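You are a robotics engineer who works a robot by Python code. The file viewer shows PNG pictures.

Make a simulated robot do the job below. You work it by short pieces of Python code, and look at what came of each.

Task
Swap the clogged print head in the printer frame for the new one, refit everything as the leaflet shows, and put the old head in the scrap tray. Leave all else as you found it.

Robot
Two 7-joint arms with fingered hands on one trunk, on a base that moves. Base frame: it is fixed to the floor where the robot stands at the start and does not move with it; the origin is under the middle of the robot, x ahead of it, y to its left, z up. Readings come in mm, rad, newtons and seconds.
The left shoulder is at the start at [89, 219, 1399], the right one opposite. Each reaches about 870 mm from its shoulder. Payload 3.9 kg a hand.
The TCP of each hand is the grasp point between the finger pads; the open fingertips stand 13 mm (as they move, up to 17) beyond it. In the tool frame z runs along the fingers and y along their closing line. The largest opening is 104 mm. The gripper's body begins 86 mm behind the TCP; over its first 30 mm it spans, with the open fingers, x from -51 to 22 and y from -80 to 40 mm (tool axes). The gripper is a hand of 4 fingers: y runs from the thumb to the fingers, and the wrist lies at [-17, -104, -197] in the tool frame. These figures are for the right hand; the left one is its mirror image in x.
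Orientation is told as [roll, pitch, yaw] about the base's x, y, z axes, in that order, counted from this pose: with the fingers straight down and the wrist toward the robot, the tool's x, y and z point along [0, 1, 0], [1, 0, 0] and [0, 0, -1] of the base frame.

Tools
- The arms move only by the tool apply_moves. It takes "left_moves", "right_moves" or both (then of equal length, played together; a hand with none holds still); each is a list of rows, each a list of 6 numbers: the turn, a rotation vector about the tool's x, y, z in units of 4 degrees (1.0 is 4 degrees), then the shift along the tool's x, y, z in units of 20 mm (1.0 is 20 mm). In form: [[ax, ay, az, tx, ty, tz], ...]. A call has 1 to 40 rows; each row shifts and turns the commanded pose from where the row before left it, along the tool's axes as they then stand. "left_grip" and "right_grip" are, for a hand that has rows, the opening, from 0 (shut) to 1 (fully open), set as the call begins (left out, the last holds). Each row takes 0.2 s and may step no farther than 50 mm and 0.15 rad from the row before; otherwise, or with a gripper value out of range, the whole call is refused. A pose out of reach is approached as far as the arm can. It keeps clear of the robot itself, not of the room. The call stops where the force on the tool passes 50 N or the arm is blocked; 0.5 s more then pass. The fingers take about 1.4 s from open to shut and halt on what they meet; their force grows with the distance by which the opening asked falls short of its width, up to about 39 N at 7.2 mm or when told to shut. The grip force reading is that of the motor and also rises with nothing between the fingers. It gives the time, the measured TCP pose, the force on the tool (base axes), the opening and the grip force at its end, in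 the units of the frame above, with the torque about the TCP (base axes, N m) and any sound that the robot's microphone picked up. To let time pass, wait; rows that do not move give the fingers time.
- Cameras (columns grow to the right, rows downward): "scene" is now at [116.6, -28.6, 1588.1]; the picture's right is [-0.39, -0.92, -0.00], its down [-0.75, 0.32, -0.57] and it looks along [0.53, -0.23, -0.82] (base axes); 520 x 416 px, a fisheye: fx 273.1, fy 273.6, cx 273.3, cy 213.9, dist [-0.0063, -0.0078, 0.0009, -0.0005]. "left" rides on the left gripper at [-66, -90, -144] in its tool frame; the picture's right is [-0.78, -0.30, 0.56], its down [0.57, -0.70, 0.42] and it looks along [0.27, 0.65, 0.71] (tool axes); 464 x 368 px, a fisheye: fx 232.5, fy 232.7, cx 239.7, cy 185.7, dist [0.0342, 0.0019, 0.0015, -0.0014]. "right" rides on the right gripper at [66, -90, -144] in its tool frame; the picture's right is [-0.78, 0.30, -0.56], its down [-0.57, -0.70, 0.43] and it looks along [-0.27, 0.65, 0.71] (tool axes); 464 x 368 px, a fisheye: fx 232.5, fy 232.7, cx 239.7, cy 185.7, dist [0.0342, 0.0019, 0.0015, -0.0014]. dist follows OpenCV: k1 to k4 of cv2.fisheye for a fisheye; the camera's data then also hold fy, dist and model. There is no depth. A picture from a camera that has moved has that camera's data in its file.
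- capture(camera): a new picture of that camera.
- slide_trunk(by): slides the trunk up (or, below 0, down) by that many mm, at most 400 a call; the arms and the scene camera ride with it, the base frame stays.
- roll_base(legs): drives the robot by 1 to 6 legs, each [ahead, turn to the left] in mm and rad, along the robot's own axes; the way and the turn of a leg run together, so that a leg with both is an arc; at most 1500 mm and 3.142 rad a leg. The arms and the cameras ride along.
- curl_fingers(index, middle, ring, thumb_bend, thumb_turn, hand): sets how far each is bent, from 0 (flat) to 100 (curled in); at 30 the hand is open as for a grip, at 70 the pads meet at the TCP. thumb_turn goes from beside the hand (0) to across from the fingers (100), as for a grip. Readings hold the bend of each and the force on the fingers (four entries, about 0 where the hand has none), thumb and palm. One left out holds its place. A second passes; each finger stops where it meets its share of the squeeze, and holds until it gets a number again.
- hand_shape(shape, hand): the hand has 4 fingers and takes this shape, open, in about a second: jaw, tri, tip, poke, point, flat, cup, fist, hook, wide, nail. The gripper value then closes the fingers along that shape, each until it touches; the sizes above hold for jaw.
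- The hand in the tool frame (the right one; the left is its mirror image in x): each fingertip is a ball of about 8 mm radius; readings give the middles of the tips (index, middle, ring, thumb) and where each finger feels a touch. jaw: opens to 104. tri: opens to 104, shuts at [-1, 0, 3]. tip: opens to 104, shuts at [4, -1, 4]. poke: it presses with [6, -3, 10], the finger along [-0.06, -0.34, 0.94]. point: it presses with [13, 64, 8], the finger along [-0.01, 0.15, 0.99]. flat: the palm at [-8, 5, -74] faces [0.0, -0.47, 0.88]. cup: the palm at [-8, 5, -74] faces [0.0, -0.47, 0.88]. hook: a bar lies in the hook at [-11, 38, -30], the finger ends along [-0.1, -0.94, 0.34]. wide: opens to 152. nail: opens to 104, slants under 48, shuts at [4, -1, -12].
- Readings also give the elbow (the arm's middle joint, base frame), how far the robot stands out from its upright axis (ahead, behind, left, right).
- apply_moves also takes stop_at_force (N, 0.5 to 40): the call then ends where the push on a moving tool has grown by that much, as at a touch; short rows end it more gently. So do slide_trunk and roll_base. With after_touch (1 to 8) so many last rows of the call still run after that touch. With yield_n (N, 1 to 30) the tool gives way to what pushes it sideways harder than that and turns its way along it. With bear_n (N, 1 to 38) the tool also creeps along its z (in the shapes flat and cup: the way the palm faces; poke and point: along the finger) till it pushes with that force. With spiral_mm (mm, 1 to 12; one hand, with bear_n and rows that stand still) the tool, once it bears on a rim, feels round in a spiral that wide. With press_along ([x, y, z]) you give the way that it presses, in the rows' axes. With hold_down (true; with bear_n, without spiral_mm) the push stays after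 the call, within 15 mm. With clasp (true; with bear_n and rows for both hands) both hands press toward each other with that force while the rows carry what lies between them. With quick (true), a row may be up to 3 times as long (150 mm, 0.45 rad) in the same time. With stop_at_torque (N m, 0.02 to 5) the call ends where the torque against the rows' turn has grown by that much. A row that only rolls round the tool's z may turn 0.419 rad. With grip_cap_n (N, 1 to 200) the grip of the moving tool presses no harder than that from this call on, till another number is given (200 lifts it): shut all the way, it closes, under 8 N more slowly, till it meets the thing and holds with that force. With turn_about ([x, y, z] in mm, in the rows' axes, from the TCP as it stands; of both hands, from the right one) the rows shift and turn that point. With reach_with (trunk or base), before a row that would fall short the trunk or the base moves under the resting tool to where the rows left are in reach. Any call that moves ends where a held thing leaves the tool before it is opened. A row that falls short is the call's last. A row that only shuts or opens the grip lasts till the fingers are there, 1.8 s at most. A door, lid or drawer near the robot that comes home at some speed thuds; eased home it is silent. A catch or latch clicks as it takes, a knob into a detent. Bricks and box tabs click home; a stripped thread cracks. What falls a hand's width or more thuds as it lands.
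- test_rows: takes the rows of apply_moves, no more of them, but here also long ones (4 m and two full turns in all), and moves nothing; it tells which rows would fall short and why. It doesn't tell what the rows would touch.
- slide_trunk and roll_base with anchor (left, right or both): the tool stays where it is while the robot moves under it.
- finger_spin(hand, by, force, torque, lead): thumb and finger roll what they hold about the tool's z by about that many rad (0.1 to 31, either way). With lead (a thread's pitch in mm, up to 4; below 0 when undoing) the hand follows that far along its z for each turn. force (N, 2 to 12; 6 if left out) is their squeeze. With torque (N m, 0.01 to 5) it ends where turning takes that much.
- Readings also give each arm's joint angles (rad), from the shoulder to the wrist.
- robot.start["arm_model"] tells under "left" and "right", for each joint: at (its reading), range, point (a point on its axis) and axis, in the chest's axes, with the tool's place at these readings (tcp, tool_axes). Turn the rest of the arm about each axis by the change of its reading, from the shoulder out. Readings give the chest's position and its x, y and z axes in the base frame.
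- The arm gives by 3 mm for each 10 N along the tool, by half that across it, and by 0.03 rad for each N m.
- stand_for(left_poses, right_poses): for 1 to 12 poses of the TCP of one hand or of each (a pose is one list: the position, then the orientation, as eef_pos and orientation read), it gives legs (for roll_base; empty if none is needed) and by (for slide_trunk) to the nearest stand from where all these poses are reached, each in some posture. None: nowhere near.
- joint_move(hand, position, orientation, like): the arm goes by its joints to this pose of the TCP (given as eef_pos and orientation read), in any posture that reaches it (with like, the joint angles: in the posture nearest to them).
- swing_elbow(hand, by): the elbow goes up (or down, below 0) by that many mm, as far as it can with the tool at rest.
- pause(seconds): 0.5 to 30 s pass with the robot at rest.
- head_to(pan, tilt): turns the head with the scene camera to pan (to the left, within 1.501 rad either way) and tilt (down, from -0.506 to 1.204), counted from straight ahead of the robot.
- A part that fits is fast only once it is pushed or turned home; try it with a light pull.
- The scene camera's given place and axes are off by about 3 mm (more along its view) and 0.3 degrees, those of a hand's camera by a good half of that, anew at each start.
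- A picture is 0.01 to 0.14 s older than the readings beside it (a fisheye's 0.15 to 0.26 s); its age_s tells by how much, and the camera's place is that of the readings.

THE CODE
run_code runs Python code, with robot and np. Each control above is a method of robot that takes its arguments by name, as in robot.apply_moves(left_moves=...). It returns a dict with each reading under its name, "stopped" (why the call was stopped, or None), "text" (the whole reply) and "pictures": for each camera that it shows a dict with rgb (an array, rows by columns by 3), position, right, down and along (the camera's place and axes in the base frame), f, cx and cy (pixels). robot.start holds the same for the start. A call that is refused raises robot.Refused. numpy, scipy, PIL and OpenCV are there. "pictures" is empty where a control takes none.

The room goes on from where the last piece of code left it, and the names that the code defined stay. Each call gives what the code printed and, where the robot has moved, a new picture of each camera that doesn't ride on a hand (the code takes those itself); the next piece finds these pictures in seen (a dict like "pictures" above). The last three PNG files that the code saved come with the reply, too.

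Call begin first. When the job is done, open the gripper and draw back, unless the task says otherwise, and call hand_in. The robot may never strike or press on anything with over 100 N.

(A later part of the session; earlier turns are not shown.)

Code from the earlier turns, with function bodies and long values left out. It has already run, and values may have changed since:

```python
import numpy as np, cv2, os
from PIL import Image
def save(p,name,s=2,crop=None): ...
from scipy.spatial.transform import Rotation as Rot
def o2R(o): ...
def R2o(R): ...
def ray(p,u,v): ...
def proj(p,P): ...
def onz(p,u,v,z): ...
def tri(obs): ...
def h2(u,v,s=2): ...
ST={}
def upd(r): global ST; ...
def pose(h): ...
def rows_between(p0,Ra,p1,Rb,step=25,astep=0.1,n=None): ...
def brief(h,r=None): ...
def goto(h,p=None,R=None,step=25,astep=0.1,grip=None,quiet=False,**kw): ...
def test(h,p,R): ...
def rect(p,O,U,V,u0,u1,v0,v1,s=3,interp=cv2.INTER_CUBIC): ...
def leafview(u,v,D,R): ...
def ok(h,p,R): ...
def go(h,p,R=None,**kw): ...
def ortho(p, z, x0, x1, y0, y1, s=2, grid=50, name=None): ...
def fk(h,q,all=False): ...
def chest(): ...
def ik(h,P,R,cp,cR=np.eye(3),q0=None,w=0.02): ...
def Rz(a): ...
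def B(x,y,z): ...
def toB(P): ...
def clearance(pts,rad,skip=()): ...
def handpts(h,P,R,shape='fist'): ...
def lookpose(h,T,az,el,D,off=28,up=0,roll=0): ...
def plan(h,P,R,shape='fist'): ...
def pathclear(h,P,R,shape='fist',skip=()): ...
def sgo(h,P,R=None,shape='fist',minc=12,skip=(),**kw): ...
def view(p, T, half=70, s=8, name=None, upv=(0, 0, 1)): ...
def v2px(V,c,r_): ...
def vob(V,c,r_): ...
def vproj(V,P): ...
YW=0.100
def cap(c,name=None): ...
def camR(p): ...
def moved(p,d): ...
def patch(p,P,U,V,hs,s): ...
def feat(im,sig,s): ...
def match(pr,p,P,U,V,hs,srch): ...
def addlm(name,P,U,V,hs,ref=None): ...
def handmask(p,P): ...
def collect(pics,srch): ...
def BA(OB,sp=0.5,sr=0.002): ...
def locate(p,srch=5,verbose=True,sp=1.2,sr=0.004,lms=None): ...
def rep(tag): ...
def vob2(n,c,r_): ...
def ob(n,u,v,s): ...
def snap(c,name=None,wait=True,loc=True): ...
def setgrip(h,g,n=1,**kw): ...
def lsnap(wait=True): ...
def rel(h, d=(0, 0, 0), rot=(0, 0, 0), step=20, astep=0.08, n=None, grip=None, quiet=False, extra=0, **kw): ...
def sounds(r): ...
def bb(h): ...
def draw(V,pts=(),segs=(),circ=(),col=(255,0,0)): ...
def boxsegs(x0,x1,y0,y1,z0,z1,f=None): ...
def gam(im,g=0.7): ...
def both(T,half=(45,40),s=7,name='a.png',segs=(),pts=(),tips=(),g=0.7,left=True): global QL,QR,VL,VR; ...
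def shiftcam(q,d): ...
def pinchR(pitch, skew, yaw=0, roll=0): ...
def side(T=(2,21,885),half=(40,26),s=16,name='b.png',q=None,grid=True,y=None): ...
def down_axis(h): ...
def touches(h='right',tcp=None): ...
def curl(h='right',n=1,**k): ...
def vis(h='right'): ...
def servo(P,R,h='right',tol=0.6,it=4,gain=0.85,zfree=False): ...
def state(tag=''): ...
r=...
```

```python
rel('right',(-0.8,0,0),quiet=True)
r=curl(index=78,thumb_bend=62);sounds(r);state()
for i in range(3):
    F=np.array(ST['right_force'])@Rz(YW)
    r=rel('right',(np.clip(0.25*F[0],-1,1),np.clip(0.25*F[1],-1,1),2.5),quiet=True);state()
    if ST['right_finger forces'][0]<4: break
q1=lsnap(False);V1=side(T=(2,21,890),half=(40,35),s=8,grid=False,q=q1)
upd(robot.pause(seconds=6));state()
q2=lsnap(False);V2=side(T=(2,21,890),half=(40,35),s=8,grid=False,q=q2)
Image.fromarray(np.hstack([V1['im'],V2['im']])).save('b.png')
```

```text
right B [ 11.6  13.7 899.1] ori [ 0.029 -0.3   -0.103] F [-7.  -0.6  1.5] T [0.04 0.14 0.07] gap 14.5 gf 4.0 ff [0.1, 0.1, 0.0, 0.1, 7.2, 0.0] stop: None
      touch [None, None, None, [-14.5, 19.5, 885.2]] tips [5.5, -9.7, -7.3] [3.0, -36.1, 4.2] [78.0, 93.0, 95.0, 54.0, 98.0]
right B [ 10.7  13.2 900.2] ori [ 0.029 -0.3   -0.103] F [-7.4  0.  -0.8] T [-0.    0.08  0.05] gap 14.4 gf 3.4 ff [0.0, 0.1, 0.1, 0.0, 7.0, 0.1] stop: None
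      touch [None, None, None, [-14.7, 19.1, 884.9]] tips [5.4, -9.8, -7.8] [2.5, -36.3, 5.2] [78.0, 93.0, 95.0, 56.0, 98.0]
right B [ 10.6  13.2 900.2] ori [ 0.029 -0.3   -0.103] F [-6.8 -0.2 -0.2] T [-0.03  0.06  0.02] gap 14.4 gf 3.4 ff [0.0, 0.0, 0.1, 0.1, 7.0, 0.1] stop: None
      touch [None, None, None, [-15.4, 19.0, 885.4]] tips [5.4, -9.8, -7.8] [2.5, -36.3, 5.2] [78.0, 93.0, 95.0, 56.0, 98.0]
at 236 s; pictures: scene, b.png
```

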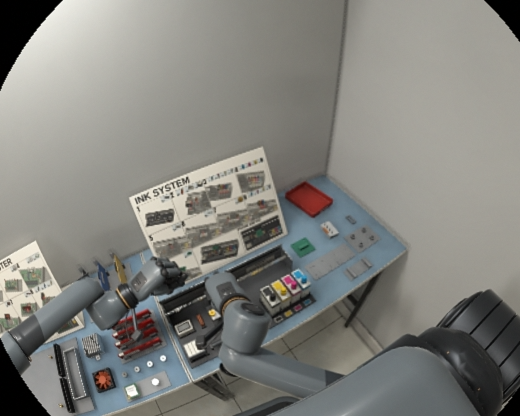

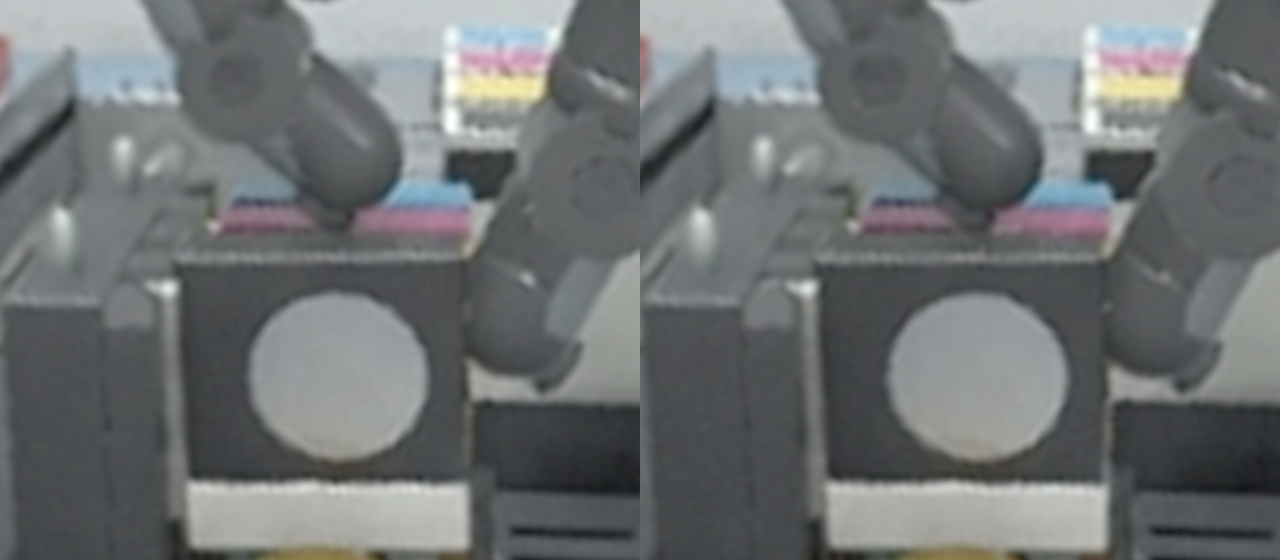

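```python
rel('right',(0.5,0,-3),quiet=True);state()
r=curl(thumb_bend=30);sounds(r);state()
rel('right',(0,0,30),step=8)
upd(robot.hand_shape(shape='tip',hand='right'));setgrip('right',0.44,3);state()
tp=np.array(ST['right_fingertips']);sk=np.arctan2(tp[0,0]-tp[3,0],tp[0,1]-tp[3,1]);print(sk)
RG=pinchR(-0.38,sk)
goto('right',B(-29,21,890)-RG@tp[3],RG)
both(B(0,21,890),half=(45,40),s=7,tips=(0,3),segs=[(B(22,21,890.5),B(-18,21,890.5)),(B(-18,21,890.5),B(-18,21,860))]);side(T=(2,21,890),half=(45,35),s=14);
```

```text
right B [  9.5  14.7 898.4] ori [ 0.029 -0.3   -0.103] F [-8.3 -0.1  2.4] T [0.02 0.17 0.08] gap 14.0 gf 3.4 ff [0.1, 0.0, 0.0, 0.0, 7.9, 0.0] stop: None
      touch [None, None, None, [-15.3, 21.4, 883.4]] tips [5.4, -9.8, -7.8] [2.7, -35.0, 4.6] [78.0, 93.0, 95.0, 57.0, 98.0]
right B [ 13.   12.7 897.8] ori [ 0.032 -0.302 -0.105] F [0.1 0.1 0.4] T [-0.01 -0.01 -0.04] gap 36.7 gf 0.0 ff [0.0, 0.1, 0.0, 0.0, 0.1, 0.0] stop: None
      touch [None, None, None, [-11.8, 19.5, 882.8]] tips [5.4, -9.8, -7.8] [-0.5, -59.4, 0.2] [78.0, 93.0, 95.0, 37.0, 98.0]
right B [ 12.7  13.5 927. ] ori [ 0.032 -0.302 -0.105] F [0.2 0.4 0. ] T [0.02 0.02 0.  ] gap 36.8 gf 0.1 ff [0.0, 0.0, 0.0, 0.0, 0.0, 0.0] stop: None
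   >> right joints allow a turn about the tool's z of: [0.524, -5.934]
right B [ 12.7  13.5 926.7] ori [ 0.032 -0.302 -0.105] F [-0.1  1.1  0.3] T [ 0.03 -0.02 -0.02] gap 45.7 gf 0.1 ff [0.0, 0.0, 0.0, 0.0, 0.1, 0.0] stop: None
      touch [None, None, None, [-12.1, 20.4, 911.7]] tips [9.4, 29.6, 4.0] [0.0, -32.4, 3.1] [53.0, 93.0, 95.0, 53.0, 100.0]
0.15046698462413946
right t 244.2 pos [543.2, -47.4, 905.0] ori [0.057, -0.371, -0.058] F [-0.1, 0.0, 0.1] T [0.0, 0.01, 0.02] gap 45.7 gf 0.1 stopped None
locate right 32 near 3 med 0.14 dtcp [ 0.2 -0.8 -0.2] drot [ 0.0012 -0.0004 -0.0033]
vis tcp B [  1.16  15.36 904.95] ori [ 0.0583 -0.3713 -0.1618]
tips B [[30.5, 19.2, 912.1], [-27.5, 20.2, 890.3]]
at 245 s; pictures: scene, a.png, b.png
```

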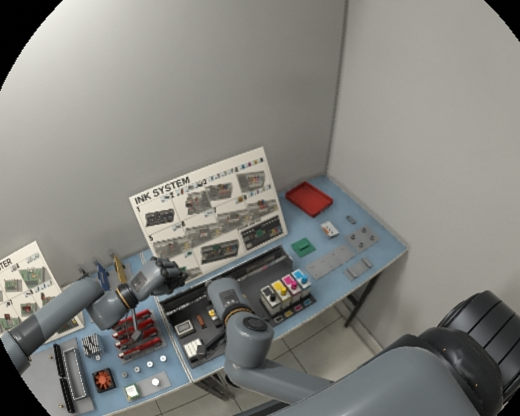

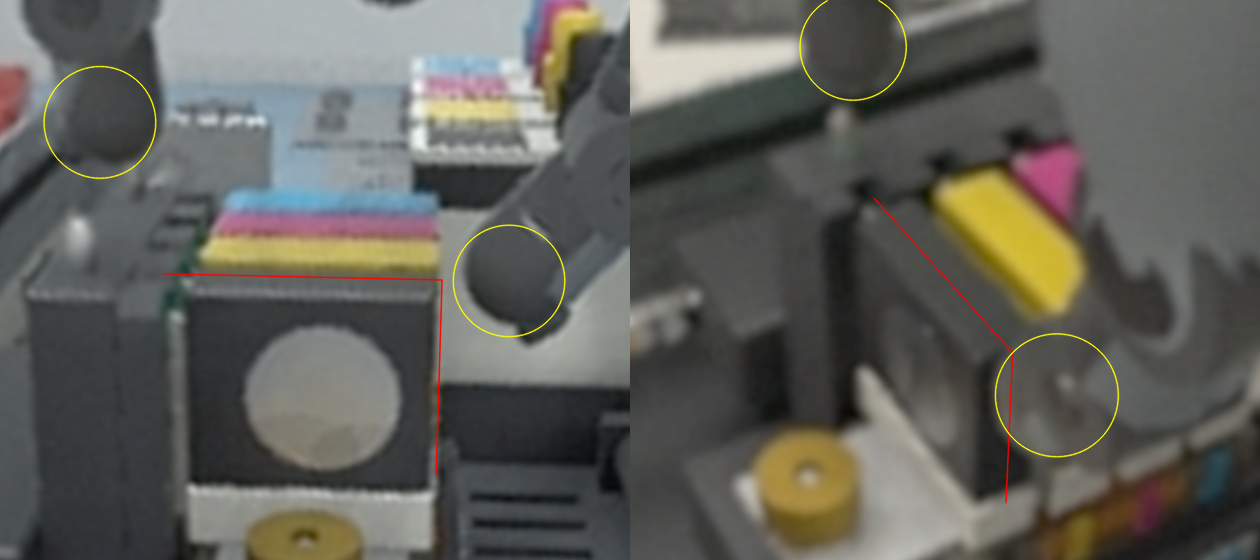

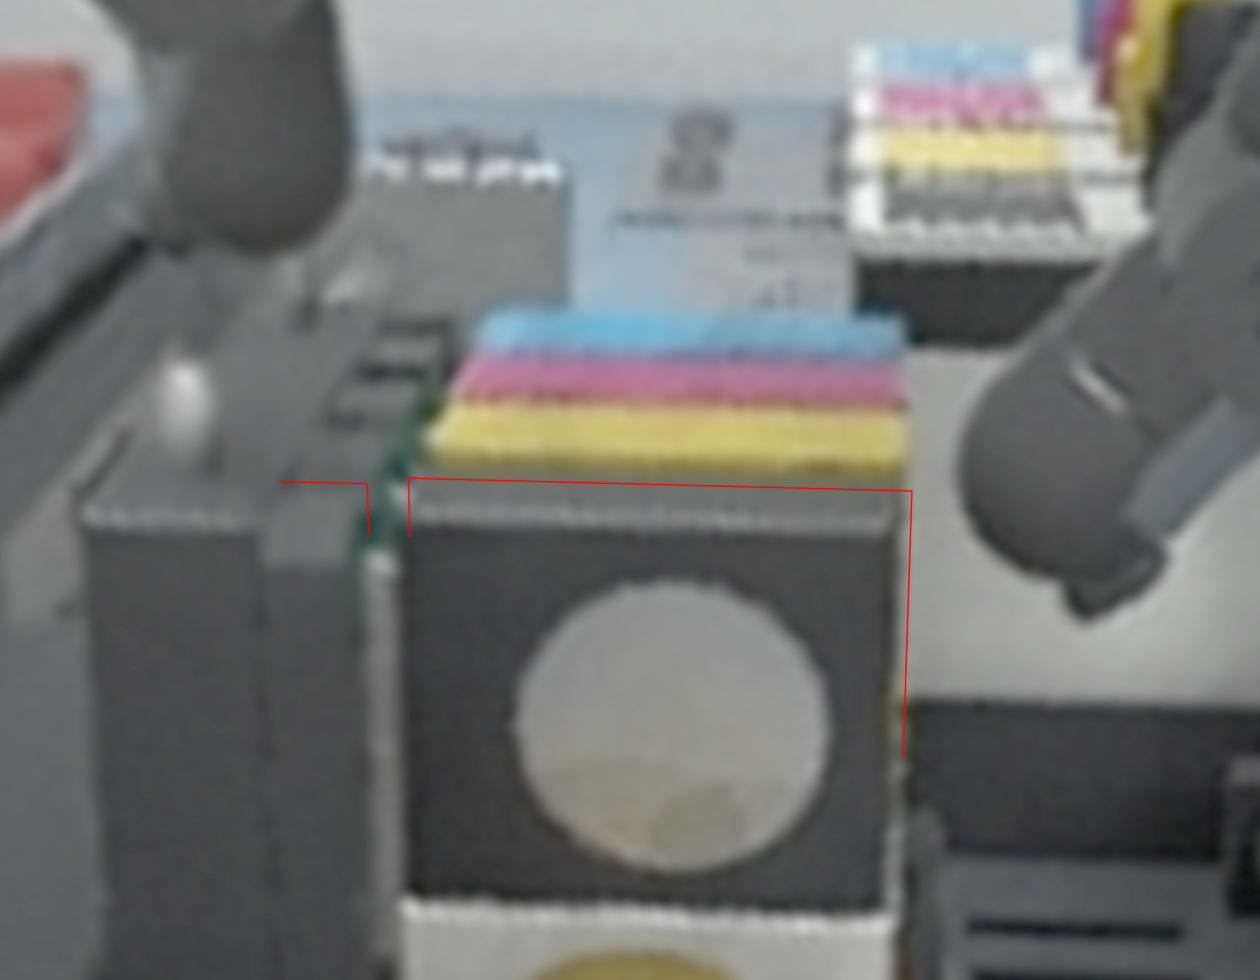

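```python
def relp(h,d,rot,piv,**kw):
    # move the tool-frame point piv by d while turning by rot (bench axes)
    p0,Ra=pose(h);a=(Ra@np.array(piv,float))@Rz(YW)
    return rel(h,np.array(d,float)+a-Rot.from_rotvec(rot).apply(a),rot,**kw)
def axis(h,v): return [float(x) for x in pose(h)[1].T@Rz(YW)@np.array(v,float)]
setgrip('right',0.395,3);state()
TH=np.array([0,-30.,3.]);SK=0.155
RG=pinchR(-0.61,SK);P=B(-28.5,21,871.5)-RG@TH;plan('right',P,RG);print(test('right',P,RG))
goto('right',P+[0,0,6],RG);goto('right',P,RG)
both(B(0,21,885),half=(45,40),s=7,tips=(0,3),segs=[(B(22,21,890.5),B(-18,21,890.5)),(B(-18,21,890.5),B(-18,21,860))]);side(T=(2,21,890),half=(45,35),s=14);
```

```text
right B [  1.   16.2 905.2] ori [ 0.057 -0.371 -0.158] F [-0.8  0.5  1.6] T [-0.01  0.01 -0.02] gap 40.9 gf 0.1 ff [0.1, 0.1, 0.0, 0.0, 0.0, 0.0] stop: None
      touch [None, None, None, [-22.3, 24.4, 888.6]] tips [8.5, 27.6, 3.5] [0.4, -29.5, 2.6] [55.0, 93.0, 95.0, 55.0, 100.0]
[536. -48. 891.] [ 0.11 -0.6  -0.09] ('carr', 0) ik 0.0 [-0.17  0.5  -0.98  1.89 -1.18 -0.95  1.68] mg 0.62 4 elb [ 133. -340. 1028.]
every row is in reach
right fingertips at the last pose, as now bent (base frame): [[561.0, -41.0, 905.0], [506.0, -61.0, 925.0], [498.0, -81.0, 929.0], [514.0, -46.0, 873.0]]
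right t 247.1 pos [535.1, -47.0, 897.4] ori [0.104, -0.606, -0.091] F [-0.3, 0.6, 0.4] T [-0.02, 0.01, 0.03] gap 40.9 gf 0.0 stopped None
right t 247.8 pos [537.9, -49.2, 892.9] ori [0.117, -0.604, -0.091] F [0.1, -0.7, 0.0] T [-0.01, -0.02, 0.0] gap 40.9 gf 0.0 stopped None
locate right 23 near 2 med 0.15 dtcp [ 0.2 -0.5  0.3] drot [ 0.0014 -0.0015 -0.0043]
vis tcp B [ -4.45  14.83 893.17] ori [ 0.1189 -0.6053 -0.1964]
tips B [[20.9, 18.8, 906.8], [-26.7, 20.0, 874.3]]
at 248 s; pictures: scene, a.png, b.png
```

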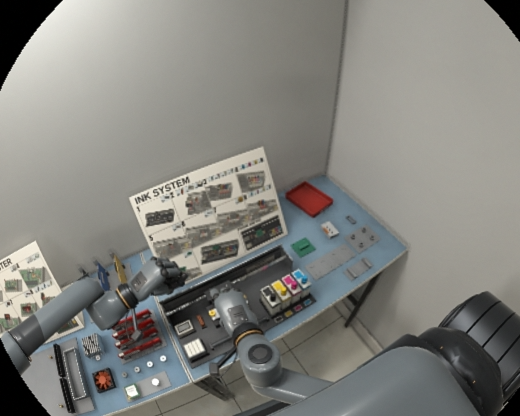

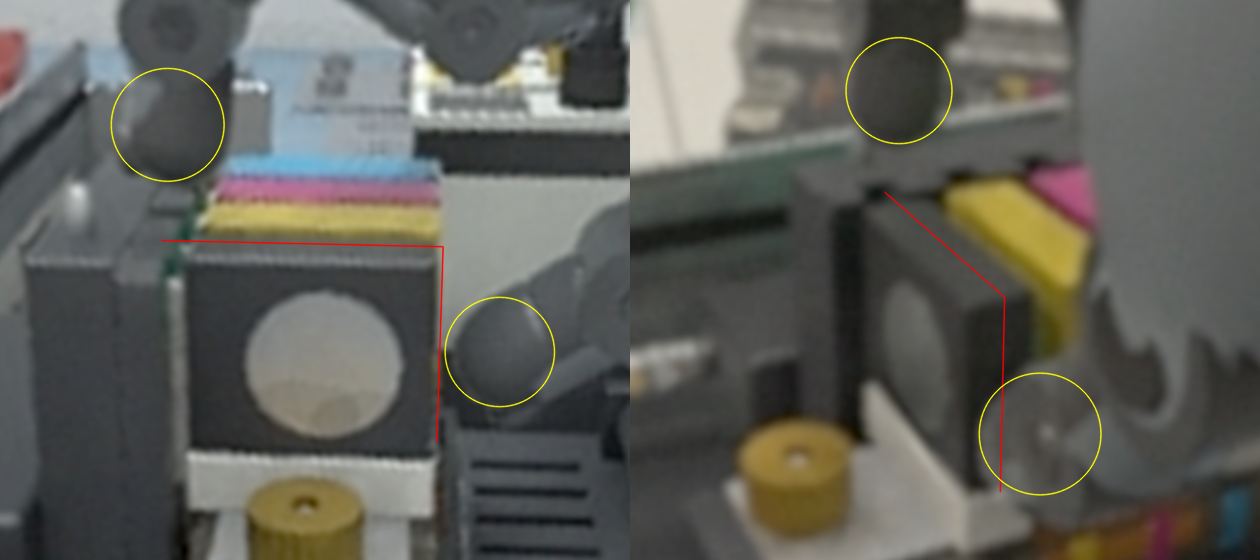

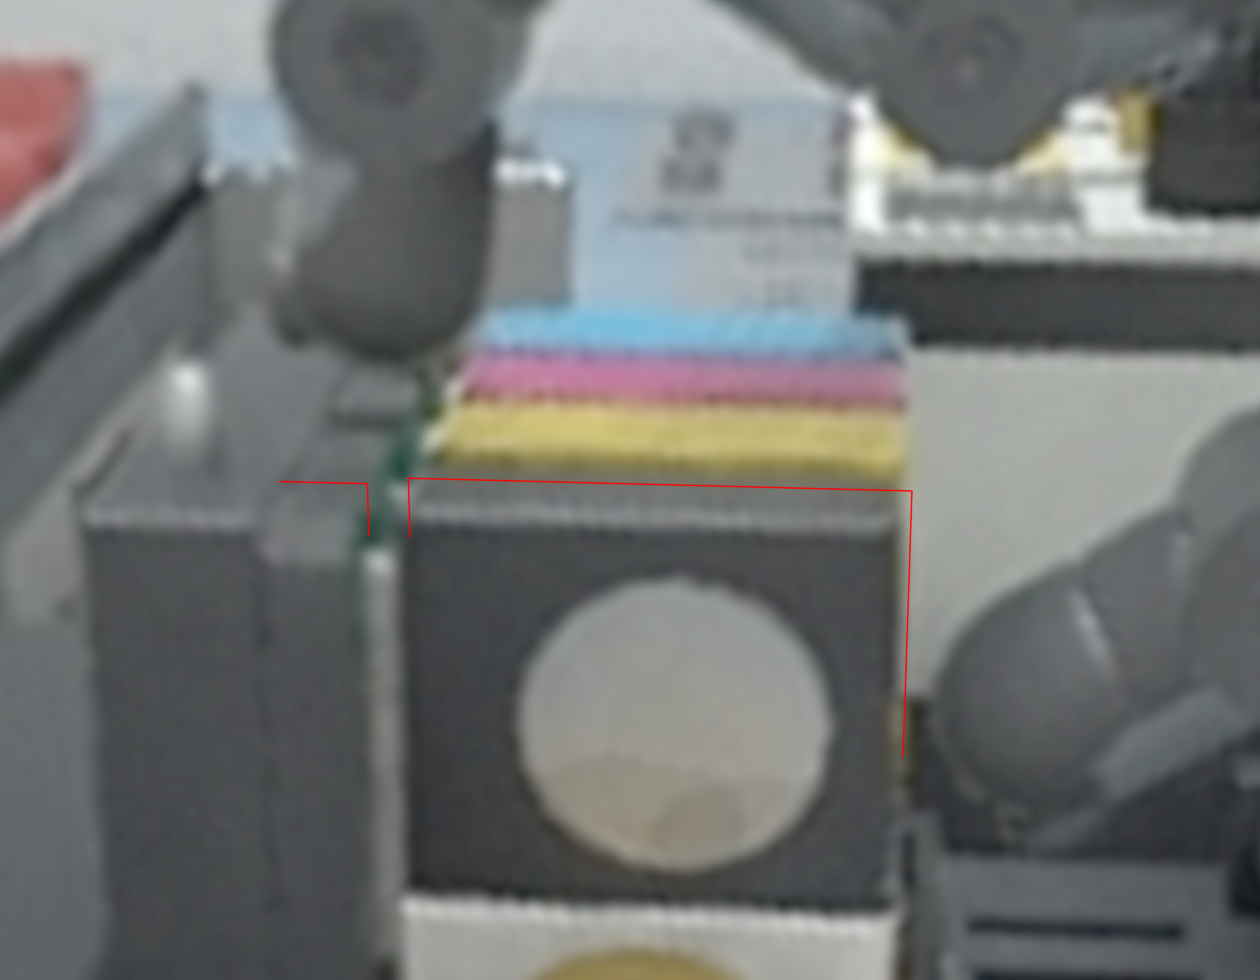

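```python
relp('right',(0,1.2,-1.5),(-0.01,0,0.015),TH)
rel('right',(2,0,0),extra=3,bear_n=6,press_along=axis('right',(1,0,0)));print(touches())
r=relp('right',(0,0,6),(0,0.125,0),TH,n=5,extra=1,bear_n=6,press_along=axis('right',(1,0,0)));print(touches())
both(B(0,21,885),half=(45,40),s=7,tips=(0,3));side(T=(2,21,890),half=(45,35),s=14);
```

```text
right B [ -5.3  17.2 890.1] ori [ 0.102 -0.605 -0.167] F [0.1 0.5 0.5] T [-0.01  0.02 -0.02] gap 40.9 gf 0.0 ff [0.0, 0.0, 0.0, 0.0, 0.0, 0.0] stop: None
   >> right joints allow a turn about the tool's z of: [0.698, -2.793]
right B [  1.3  17.  891.2] ori [ 0.103 -0.602 -0.167] F [-2.2  0.4  0.2] T [0.02 0.04 0.01] gap 42.5 gf 0.1 ff [0.0, 0.0, 0.0, 0.1, 2.3, 0.0] stop: None
   >> right joints allow a turn about the tool's z of: [0.698, -2.618]
[None, None, None, [-15.7, 20.6, 871.1]]
right B [  1.7  17.7 894.1] ori [ 0.076 -0.479 -0.153] F [-5.4 -0.4  0.7] T [-0.02 -0.06  0.  ] gap 41.1 gf 0.1 ff [2.3, 0.0, 0.1, 0.1, 3.7, 0.0] stop: None
   >> right joints allow a turn about the tool's z of: [0.524, -2.443]
[[33.5, 20.6, 895.5], None, None, [-16.3, 21.8, 877.5]]
locate right 28 near 3 med 0.12 dtcp [-0.1 -0.3 -0.4] drot [-0.0002  0.0003 -0.0039]
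vis tcp B [  1.1   17.39 894.14] ori [ 0.0758 -0.4787 -0.1568]
tips B [[27.2, 22.7, 902.2], [-23.4, 20.9, 877.3]]
at 252 s; pictures: scene, a.png, b.png
```

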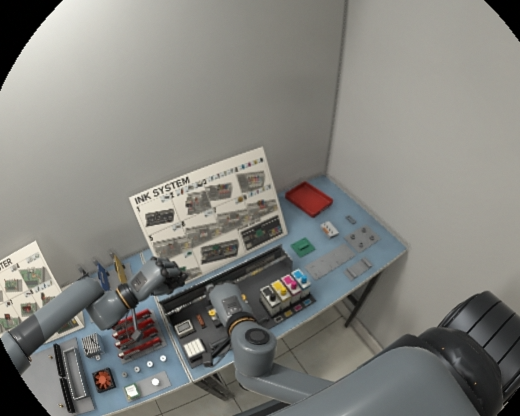

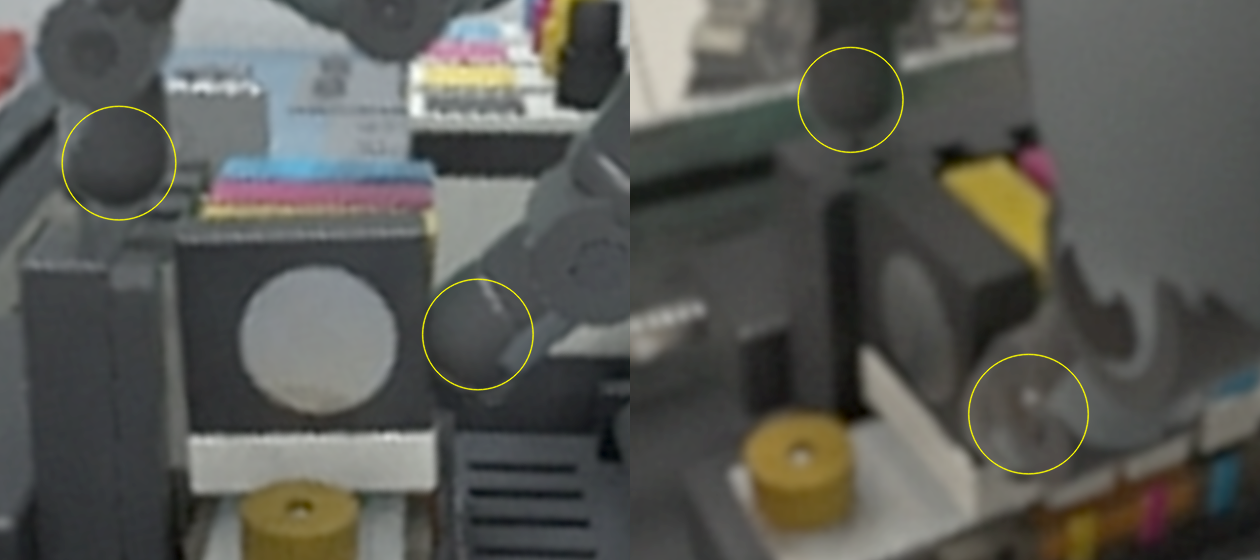

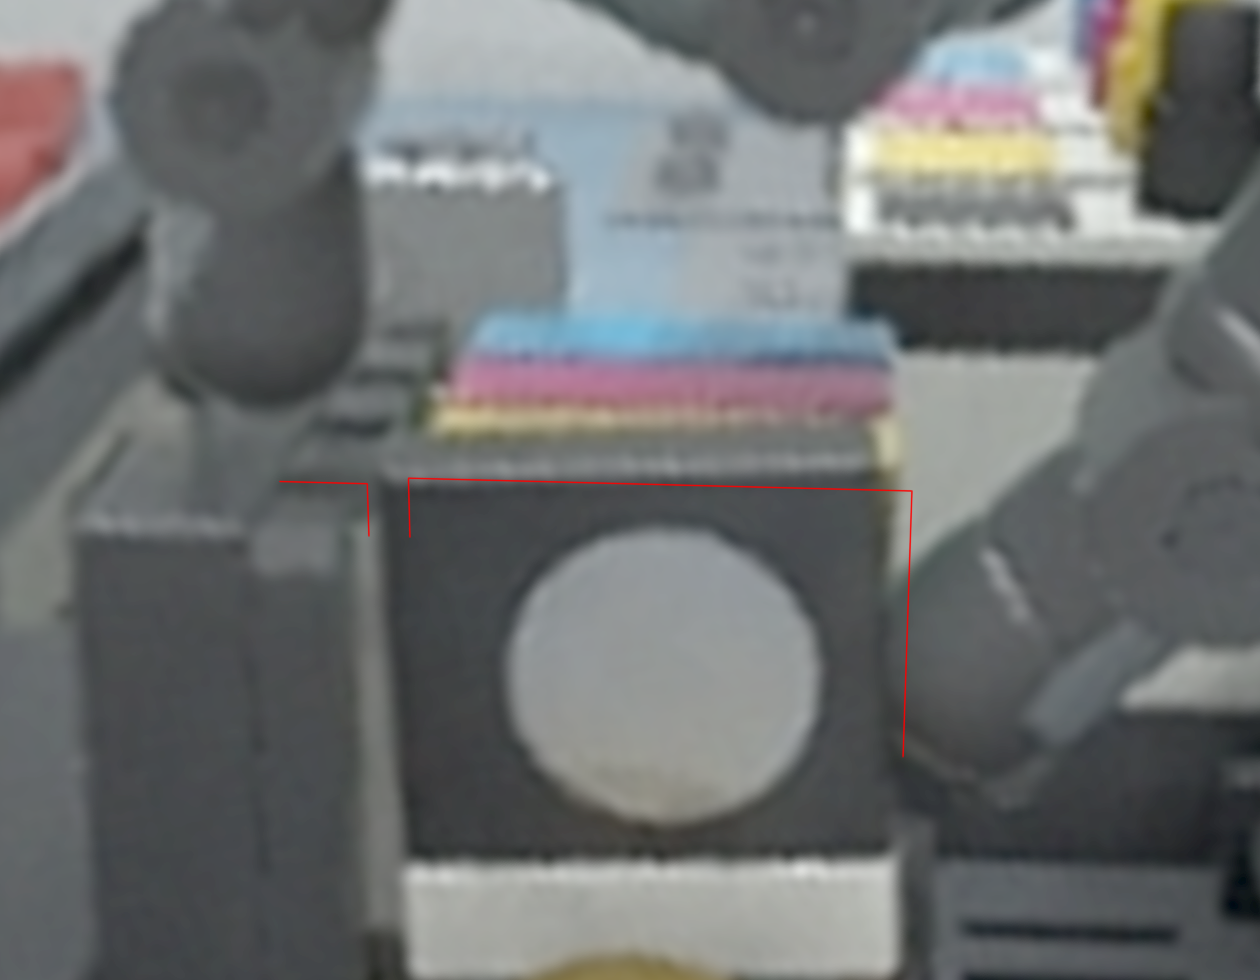

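```python
r=relp('right',(0,0,7),(0,0.05,0),TH,n=5,extra=1,bear_n=5,press_along=axis('right',(1,0,0)));print(touches())
both(B(0,21,885),half=(45,40),s=7,tips=(0,3));side(T=(2,21,890),half=(45,35),s=14);
```

```text
right B [  0.9  17.1 898.8] ori [ 0.066 -0.429 -0.153] F [-4.9  0.7 -0.8] T [-0.02  0.05  0.03] gap 41.2 gf 0.2 ff [0.0, 0.0, 0.0, 0.0, 5.0, 0.1] stop: None
   >> right joints allow a turn about the tool's z of: [0.524, -5.236]
[None, None, None, [-18.2, 21.7, 883.7]]
locate right 29 near 3 med 0.13 dtcp [-0.7 -0.2 -0.5] drot [ 0.0001  0.0008 -0.0022]
vis tcp B [  0.22  17.02 898.36] ori [ 0.066  -0.4282 -0.1552]
tips B [[26.6, 22.6, 906.5], [-25.1, 20.6, 882.8]]
at 254 s; pictures: scene, a.png, b.png
```

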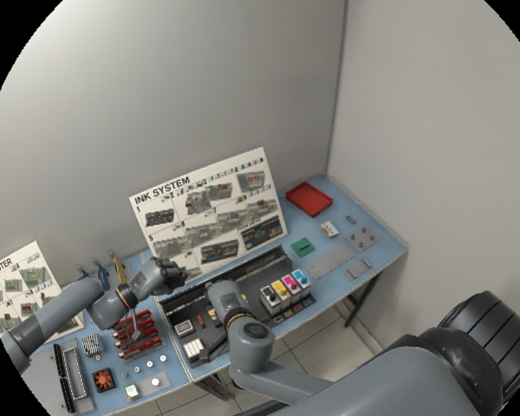

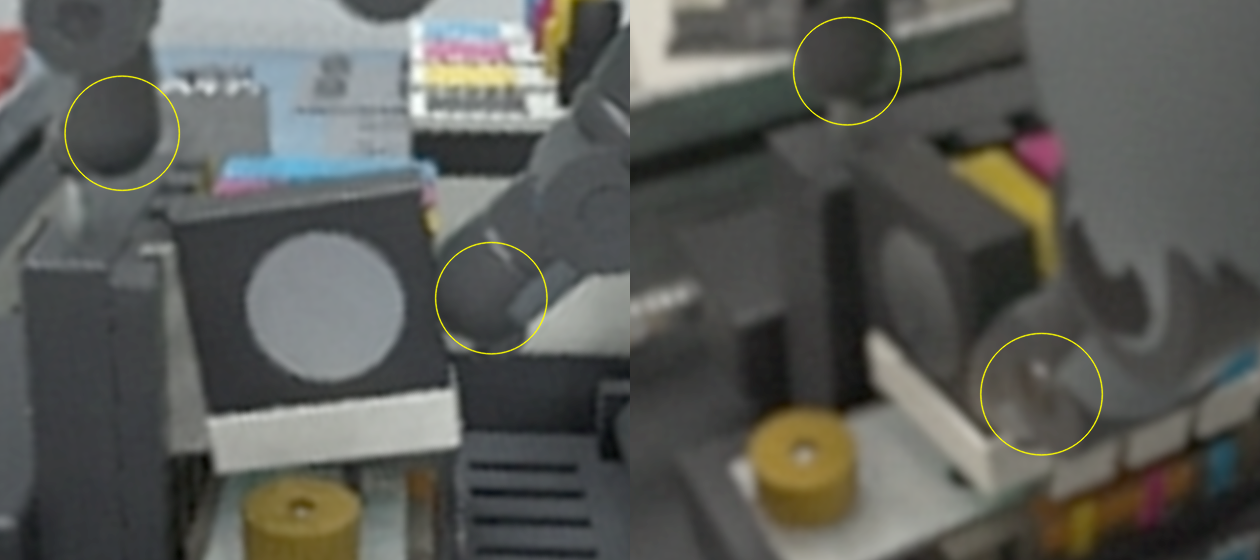

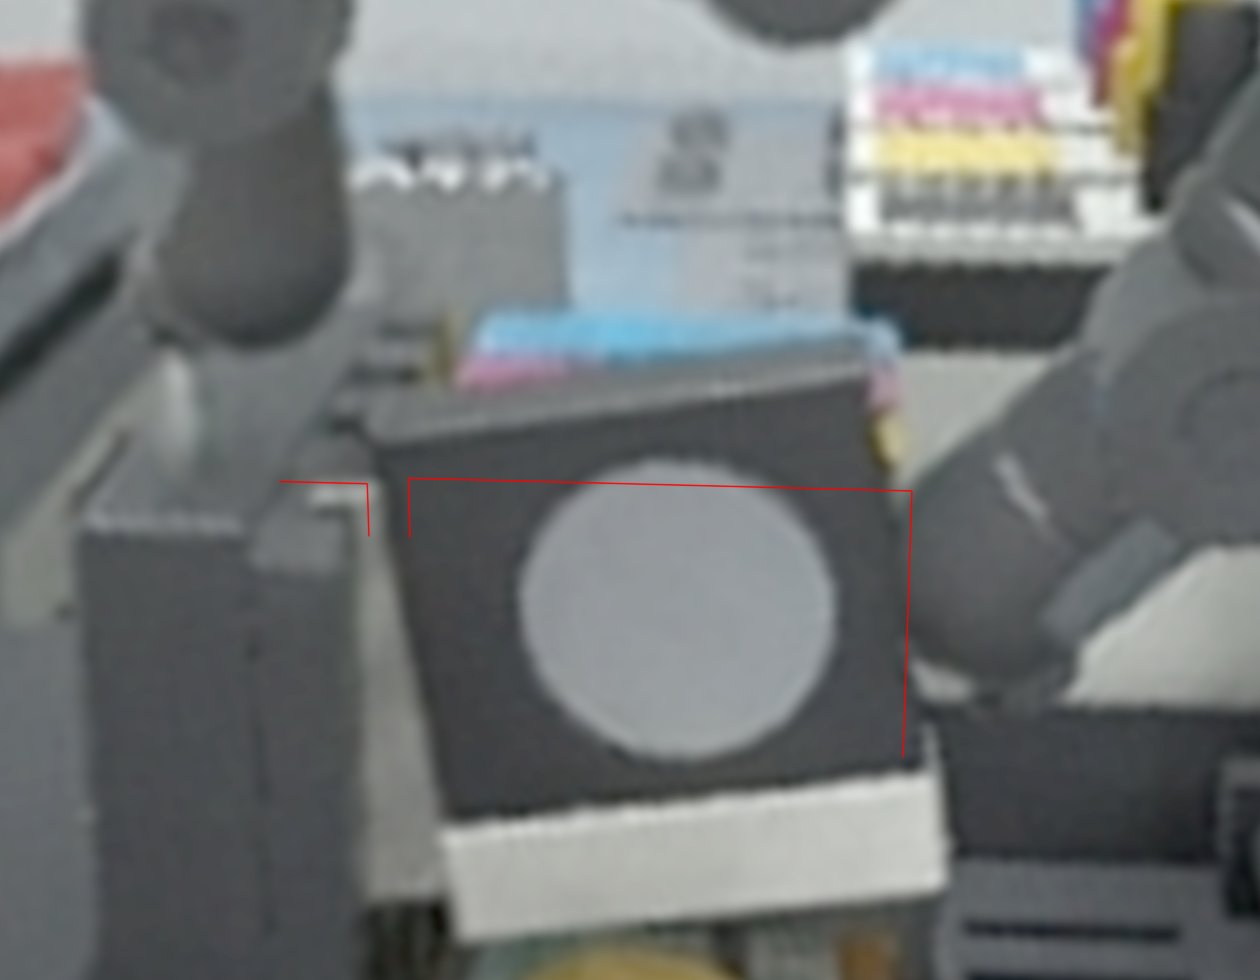

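```python
r=curl(index=59);state()
r=relp('right',(0,0,-3.5),(0,0.02,0),TH,n=4,extra=1,bear_n=5,press_along=axis('right',(1,0,0)));print(touches())
both(B(0,21,885),half=(45,40),s=7,tips=(0,3));side(T=(2,21,890),half=(45,35),s=14);
```

```text
right B [  0.7  17.  898.9] ori [ 0.066 -0.429 -0.153] F [-5.  -0.1 -1. ] T [-0.    0.06  0.05] gap 37.5 gf 2.6 ff [0.0, 0.0, 0.0, 0.0, 5.4, 0.0] stop: None
      touch [None, None, None, [-17.7, 21.1, 882.0]] tips [8.8, 21.8, 3.6] [0.3, -29.2, 3.5] [59.0, 93.0, 95.0, 55.0, 100.0]
right B [  1.8  17.6 895.1] ori [ 0.068 -0.411 -0.15 ] F [-5.6 -0.8 -0.9] T [-0.05  0.06  0.05] gap 36.6 gf 2.4 ff [0.0, 0.1, 0.0, 0.1, 5.4, 0.0] stop: None
   >> right joints allow a turn about the tool's z of: [0.524, -5.411]
[None, None, None, [-16.2, 21.8, 881.0]]
locate right 32 near 3 med 0.13 dtcp [ 0.3 -0.6 -0.1] drot [ 0.0009  0.0003 -0.0033]
vis tcp B [  1.99  17.02 895.1 ] ori [ 0.069  -0.4106 -0.1537]
tips B [[24.3, 22.7, 901.1], [-23.0, 21.4, 880.3]]
at 257 s; pictures: scene, a.png, b.png
```

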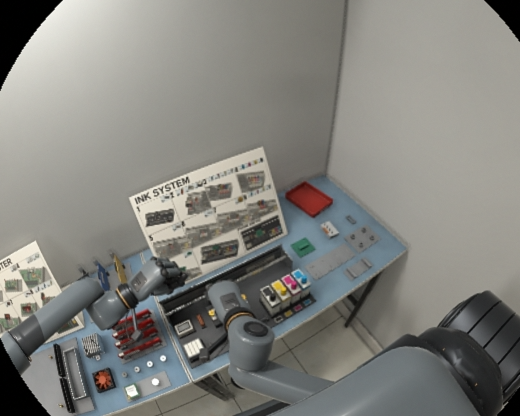

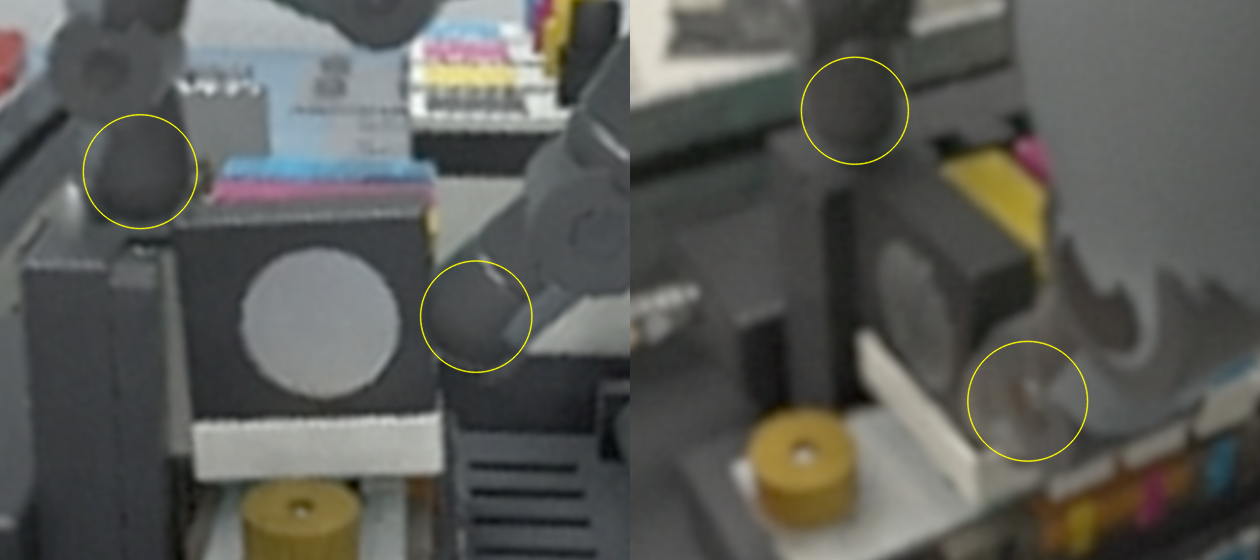

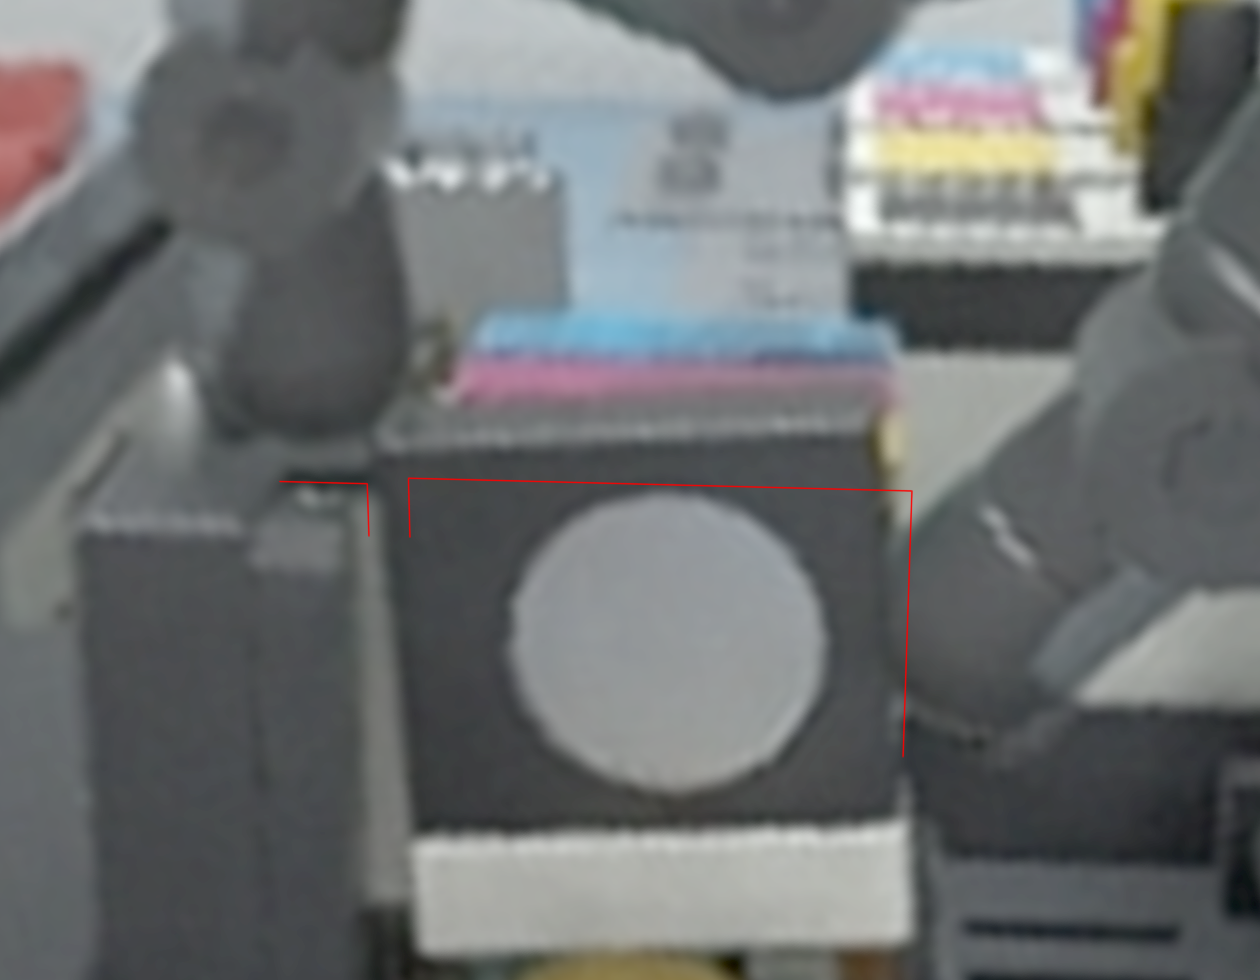

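```python
r=relp('right',(0,0,0),(0,0.03,0),TH,n=2,extra=1,grip_cap_n=10);print(touches())
r=curl(index=68);state()
both(B(0,21,885),half=(45,40),s=7,tips=(0,3));side(T=(2,21,890),half=(45,35),s=14);
```

```text
right B [  3.4  17.5 893.8] ori [ 0.06  -0.383 -0.147] F [-3.8 -0.   0. ] T [-0.    0.09  0.  ] gap 36.6 gf 2.6 ff [0.3, 0.0, 0.0, 0.1, 5.1, 0.0] stop: None
   >> right joints allow a turn about the tool's z of: [0.524, -5.934]
[[21.9, 22.9, 893.9], None, None, [-14.9, 21.2, 879.6]]
right B [  2.2  17.6 894.9] ori [ 0.058 -0.383 -0.146] F [-4.  -0.2 -0.5] T [0.   0.04 0.  ] gap 35.8 gf 3.5 ff [1.7, 0.0, 0.0, 0.1, 5.2, 0.0] stop: None
      touch [[19.7, 24.1, 893.5], None, None, [-16.5, 21.7, 880.6]] tips [9.3, 20.7, 4.2] [0.3, -29.2, 3.5] [60.0, 93.0, 95.0, 55.0, 100.0]
locate right 32 near 4 med 0.13 dtcp [-0.5 -0.2 -0.7] drot [ 0.0009  0.0002 -0.0034]
vis tcp B [  1.67  17.42 894.23] ori [ 0.059  -0.3828 -0.1498]
tips B [[23.4, 23.8, 898.6], [-23.8, 21.8, 880.1]]
at 260 s; pictures: scene, a.png, b.png
```

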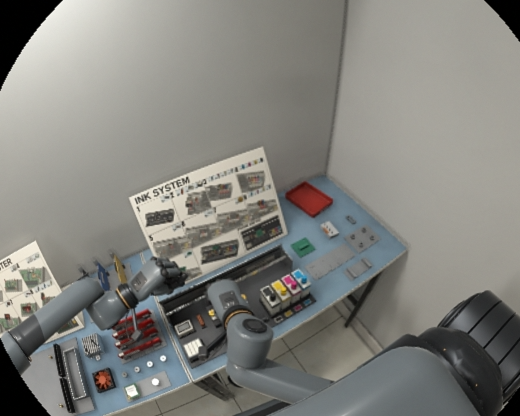

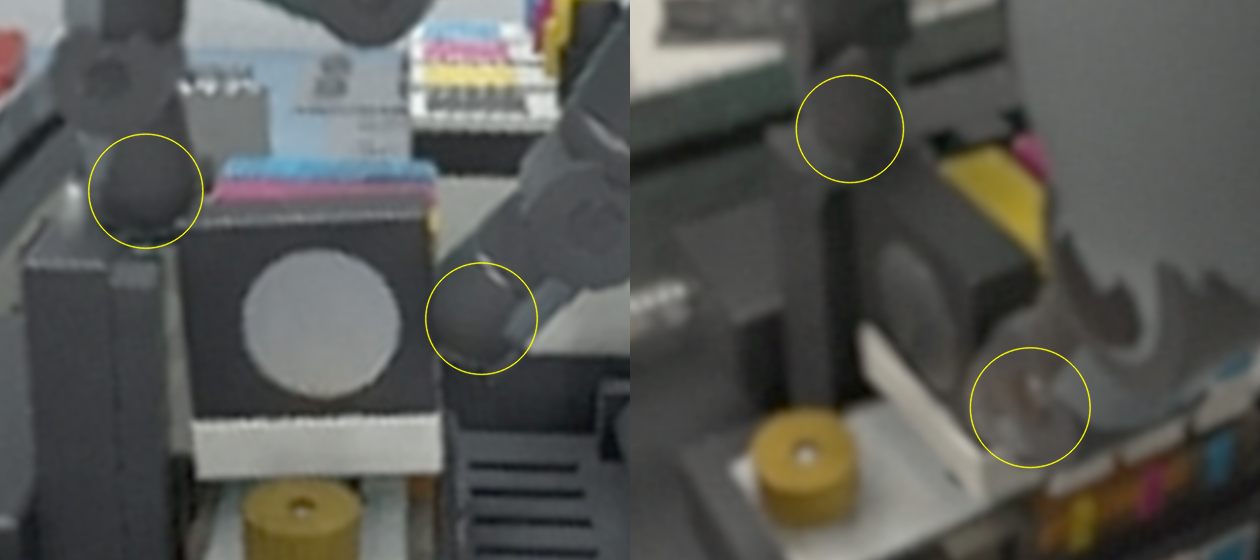

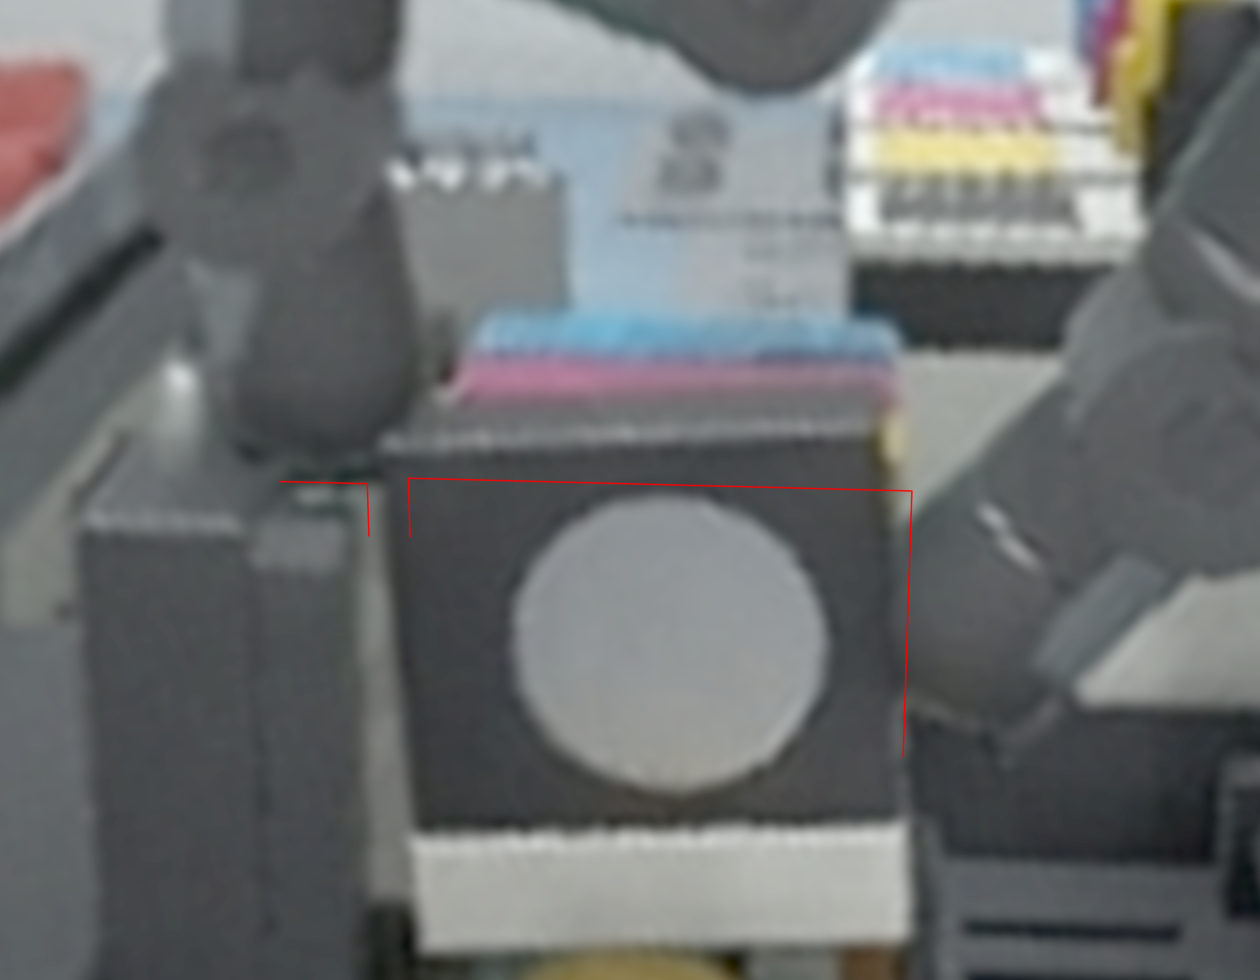

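```python
r=relp('right',(0,-0.3,0),(0,0,-0.04),TH,n=2,extra=1);print(touches())
r=setgrip('right',0,3,grip_cap_n=10);state()
both(B(0,21,885),half=(45,40),s=7,tips=(0,3));side(T=(2,21,890),half=(45,35),s=14);
```

```text
right B [  1.9  17.4 895. ] ori [ 0.059 -0.384 -0.183] F [-3.8  1.4 -0.2] T [ 0.01 -0.   -0.02] gap 35.4 gf 3.0 ff [1.6, 0.0, 0.1, 0.1, 4.8, 0.1] stop: None
   >> right joints allow a turn about the tool's z of: [0.524, -5.934]
[[19.9, 23.1, 894.4], None, None, [-16.0, 22.1, 880.2]]
right B [  2.1  17.2 894.9] ori [ 0.062 -0.388 -0.186] F [-2.3  0.   1.4] T [ 0.04 -0.01  0.04] gap 31.0 gf 5.2 ff [3.7, 0.0, 0.1, 0.1, 5.4, 0.1] stop: None
      touch [[19.5, 22.2, 893.6], None, None, [-16.0, 21.4, 880.7]] tips [8.8, 19.6, 4.2] [-1.0, -29.7, 3.2] [61.0, 97.0, 98.0, 55.0, 100.0]
locate right 32 near 3 med 0.13 dtcp [-0.4 -0.1  1.1] drot [ 0.0004 -0.0012 -0.0031]
vis tcp B [  1.71  17.16 895.99] ori [ 0.0625 -0.3891 -0.1893]
tips B [[22.6, 22.4, 900.1], [-24.2, 21.3, 881.7]]
at 263 s; pictures: scene, a.png, b.png
```

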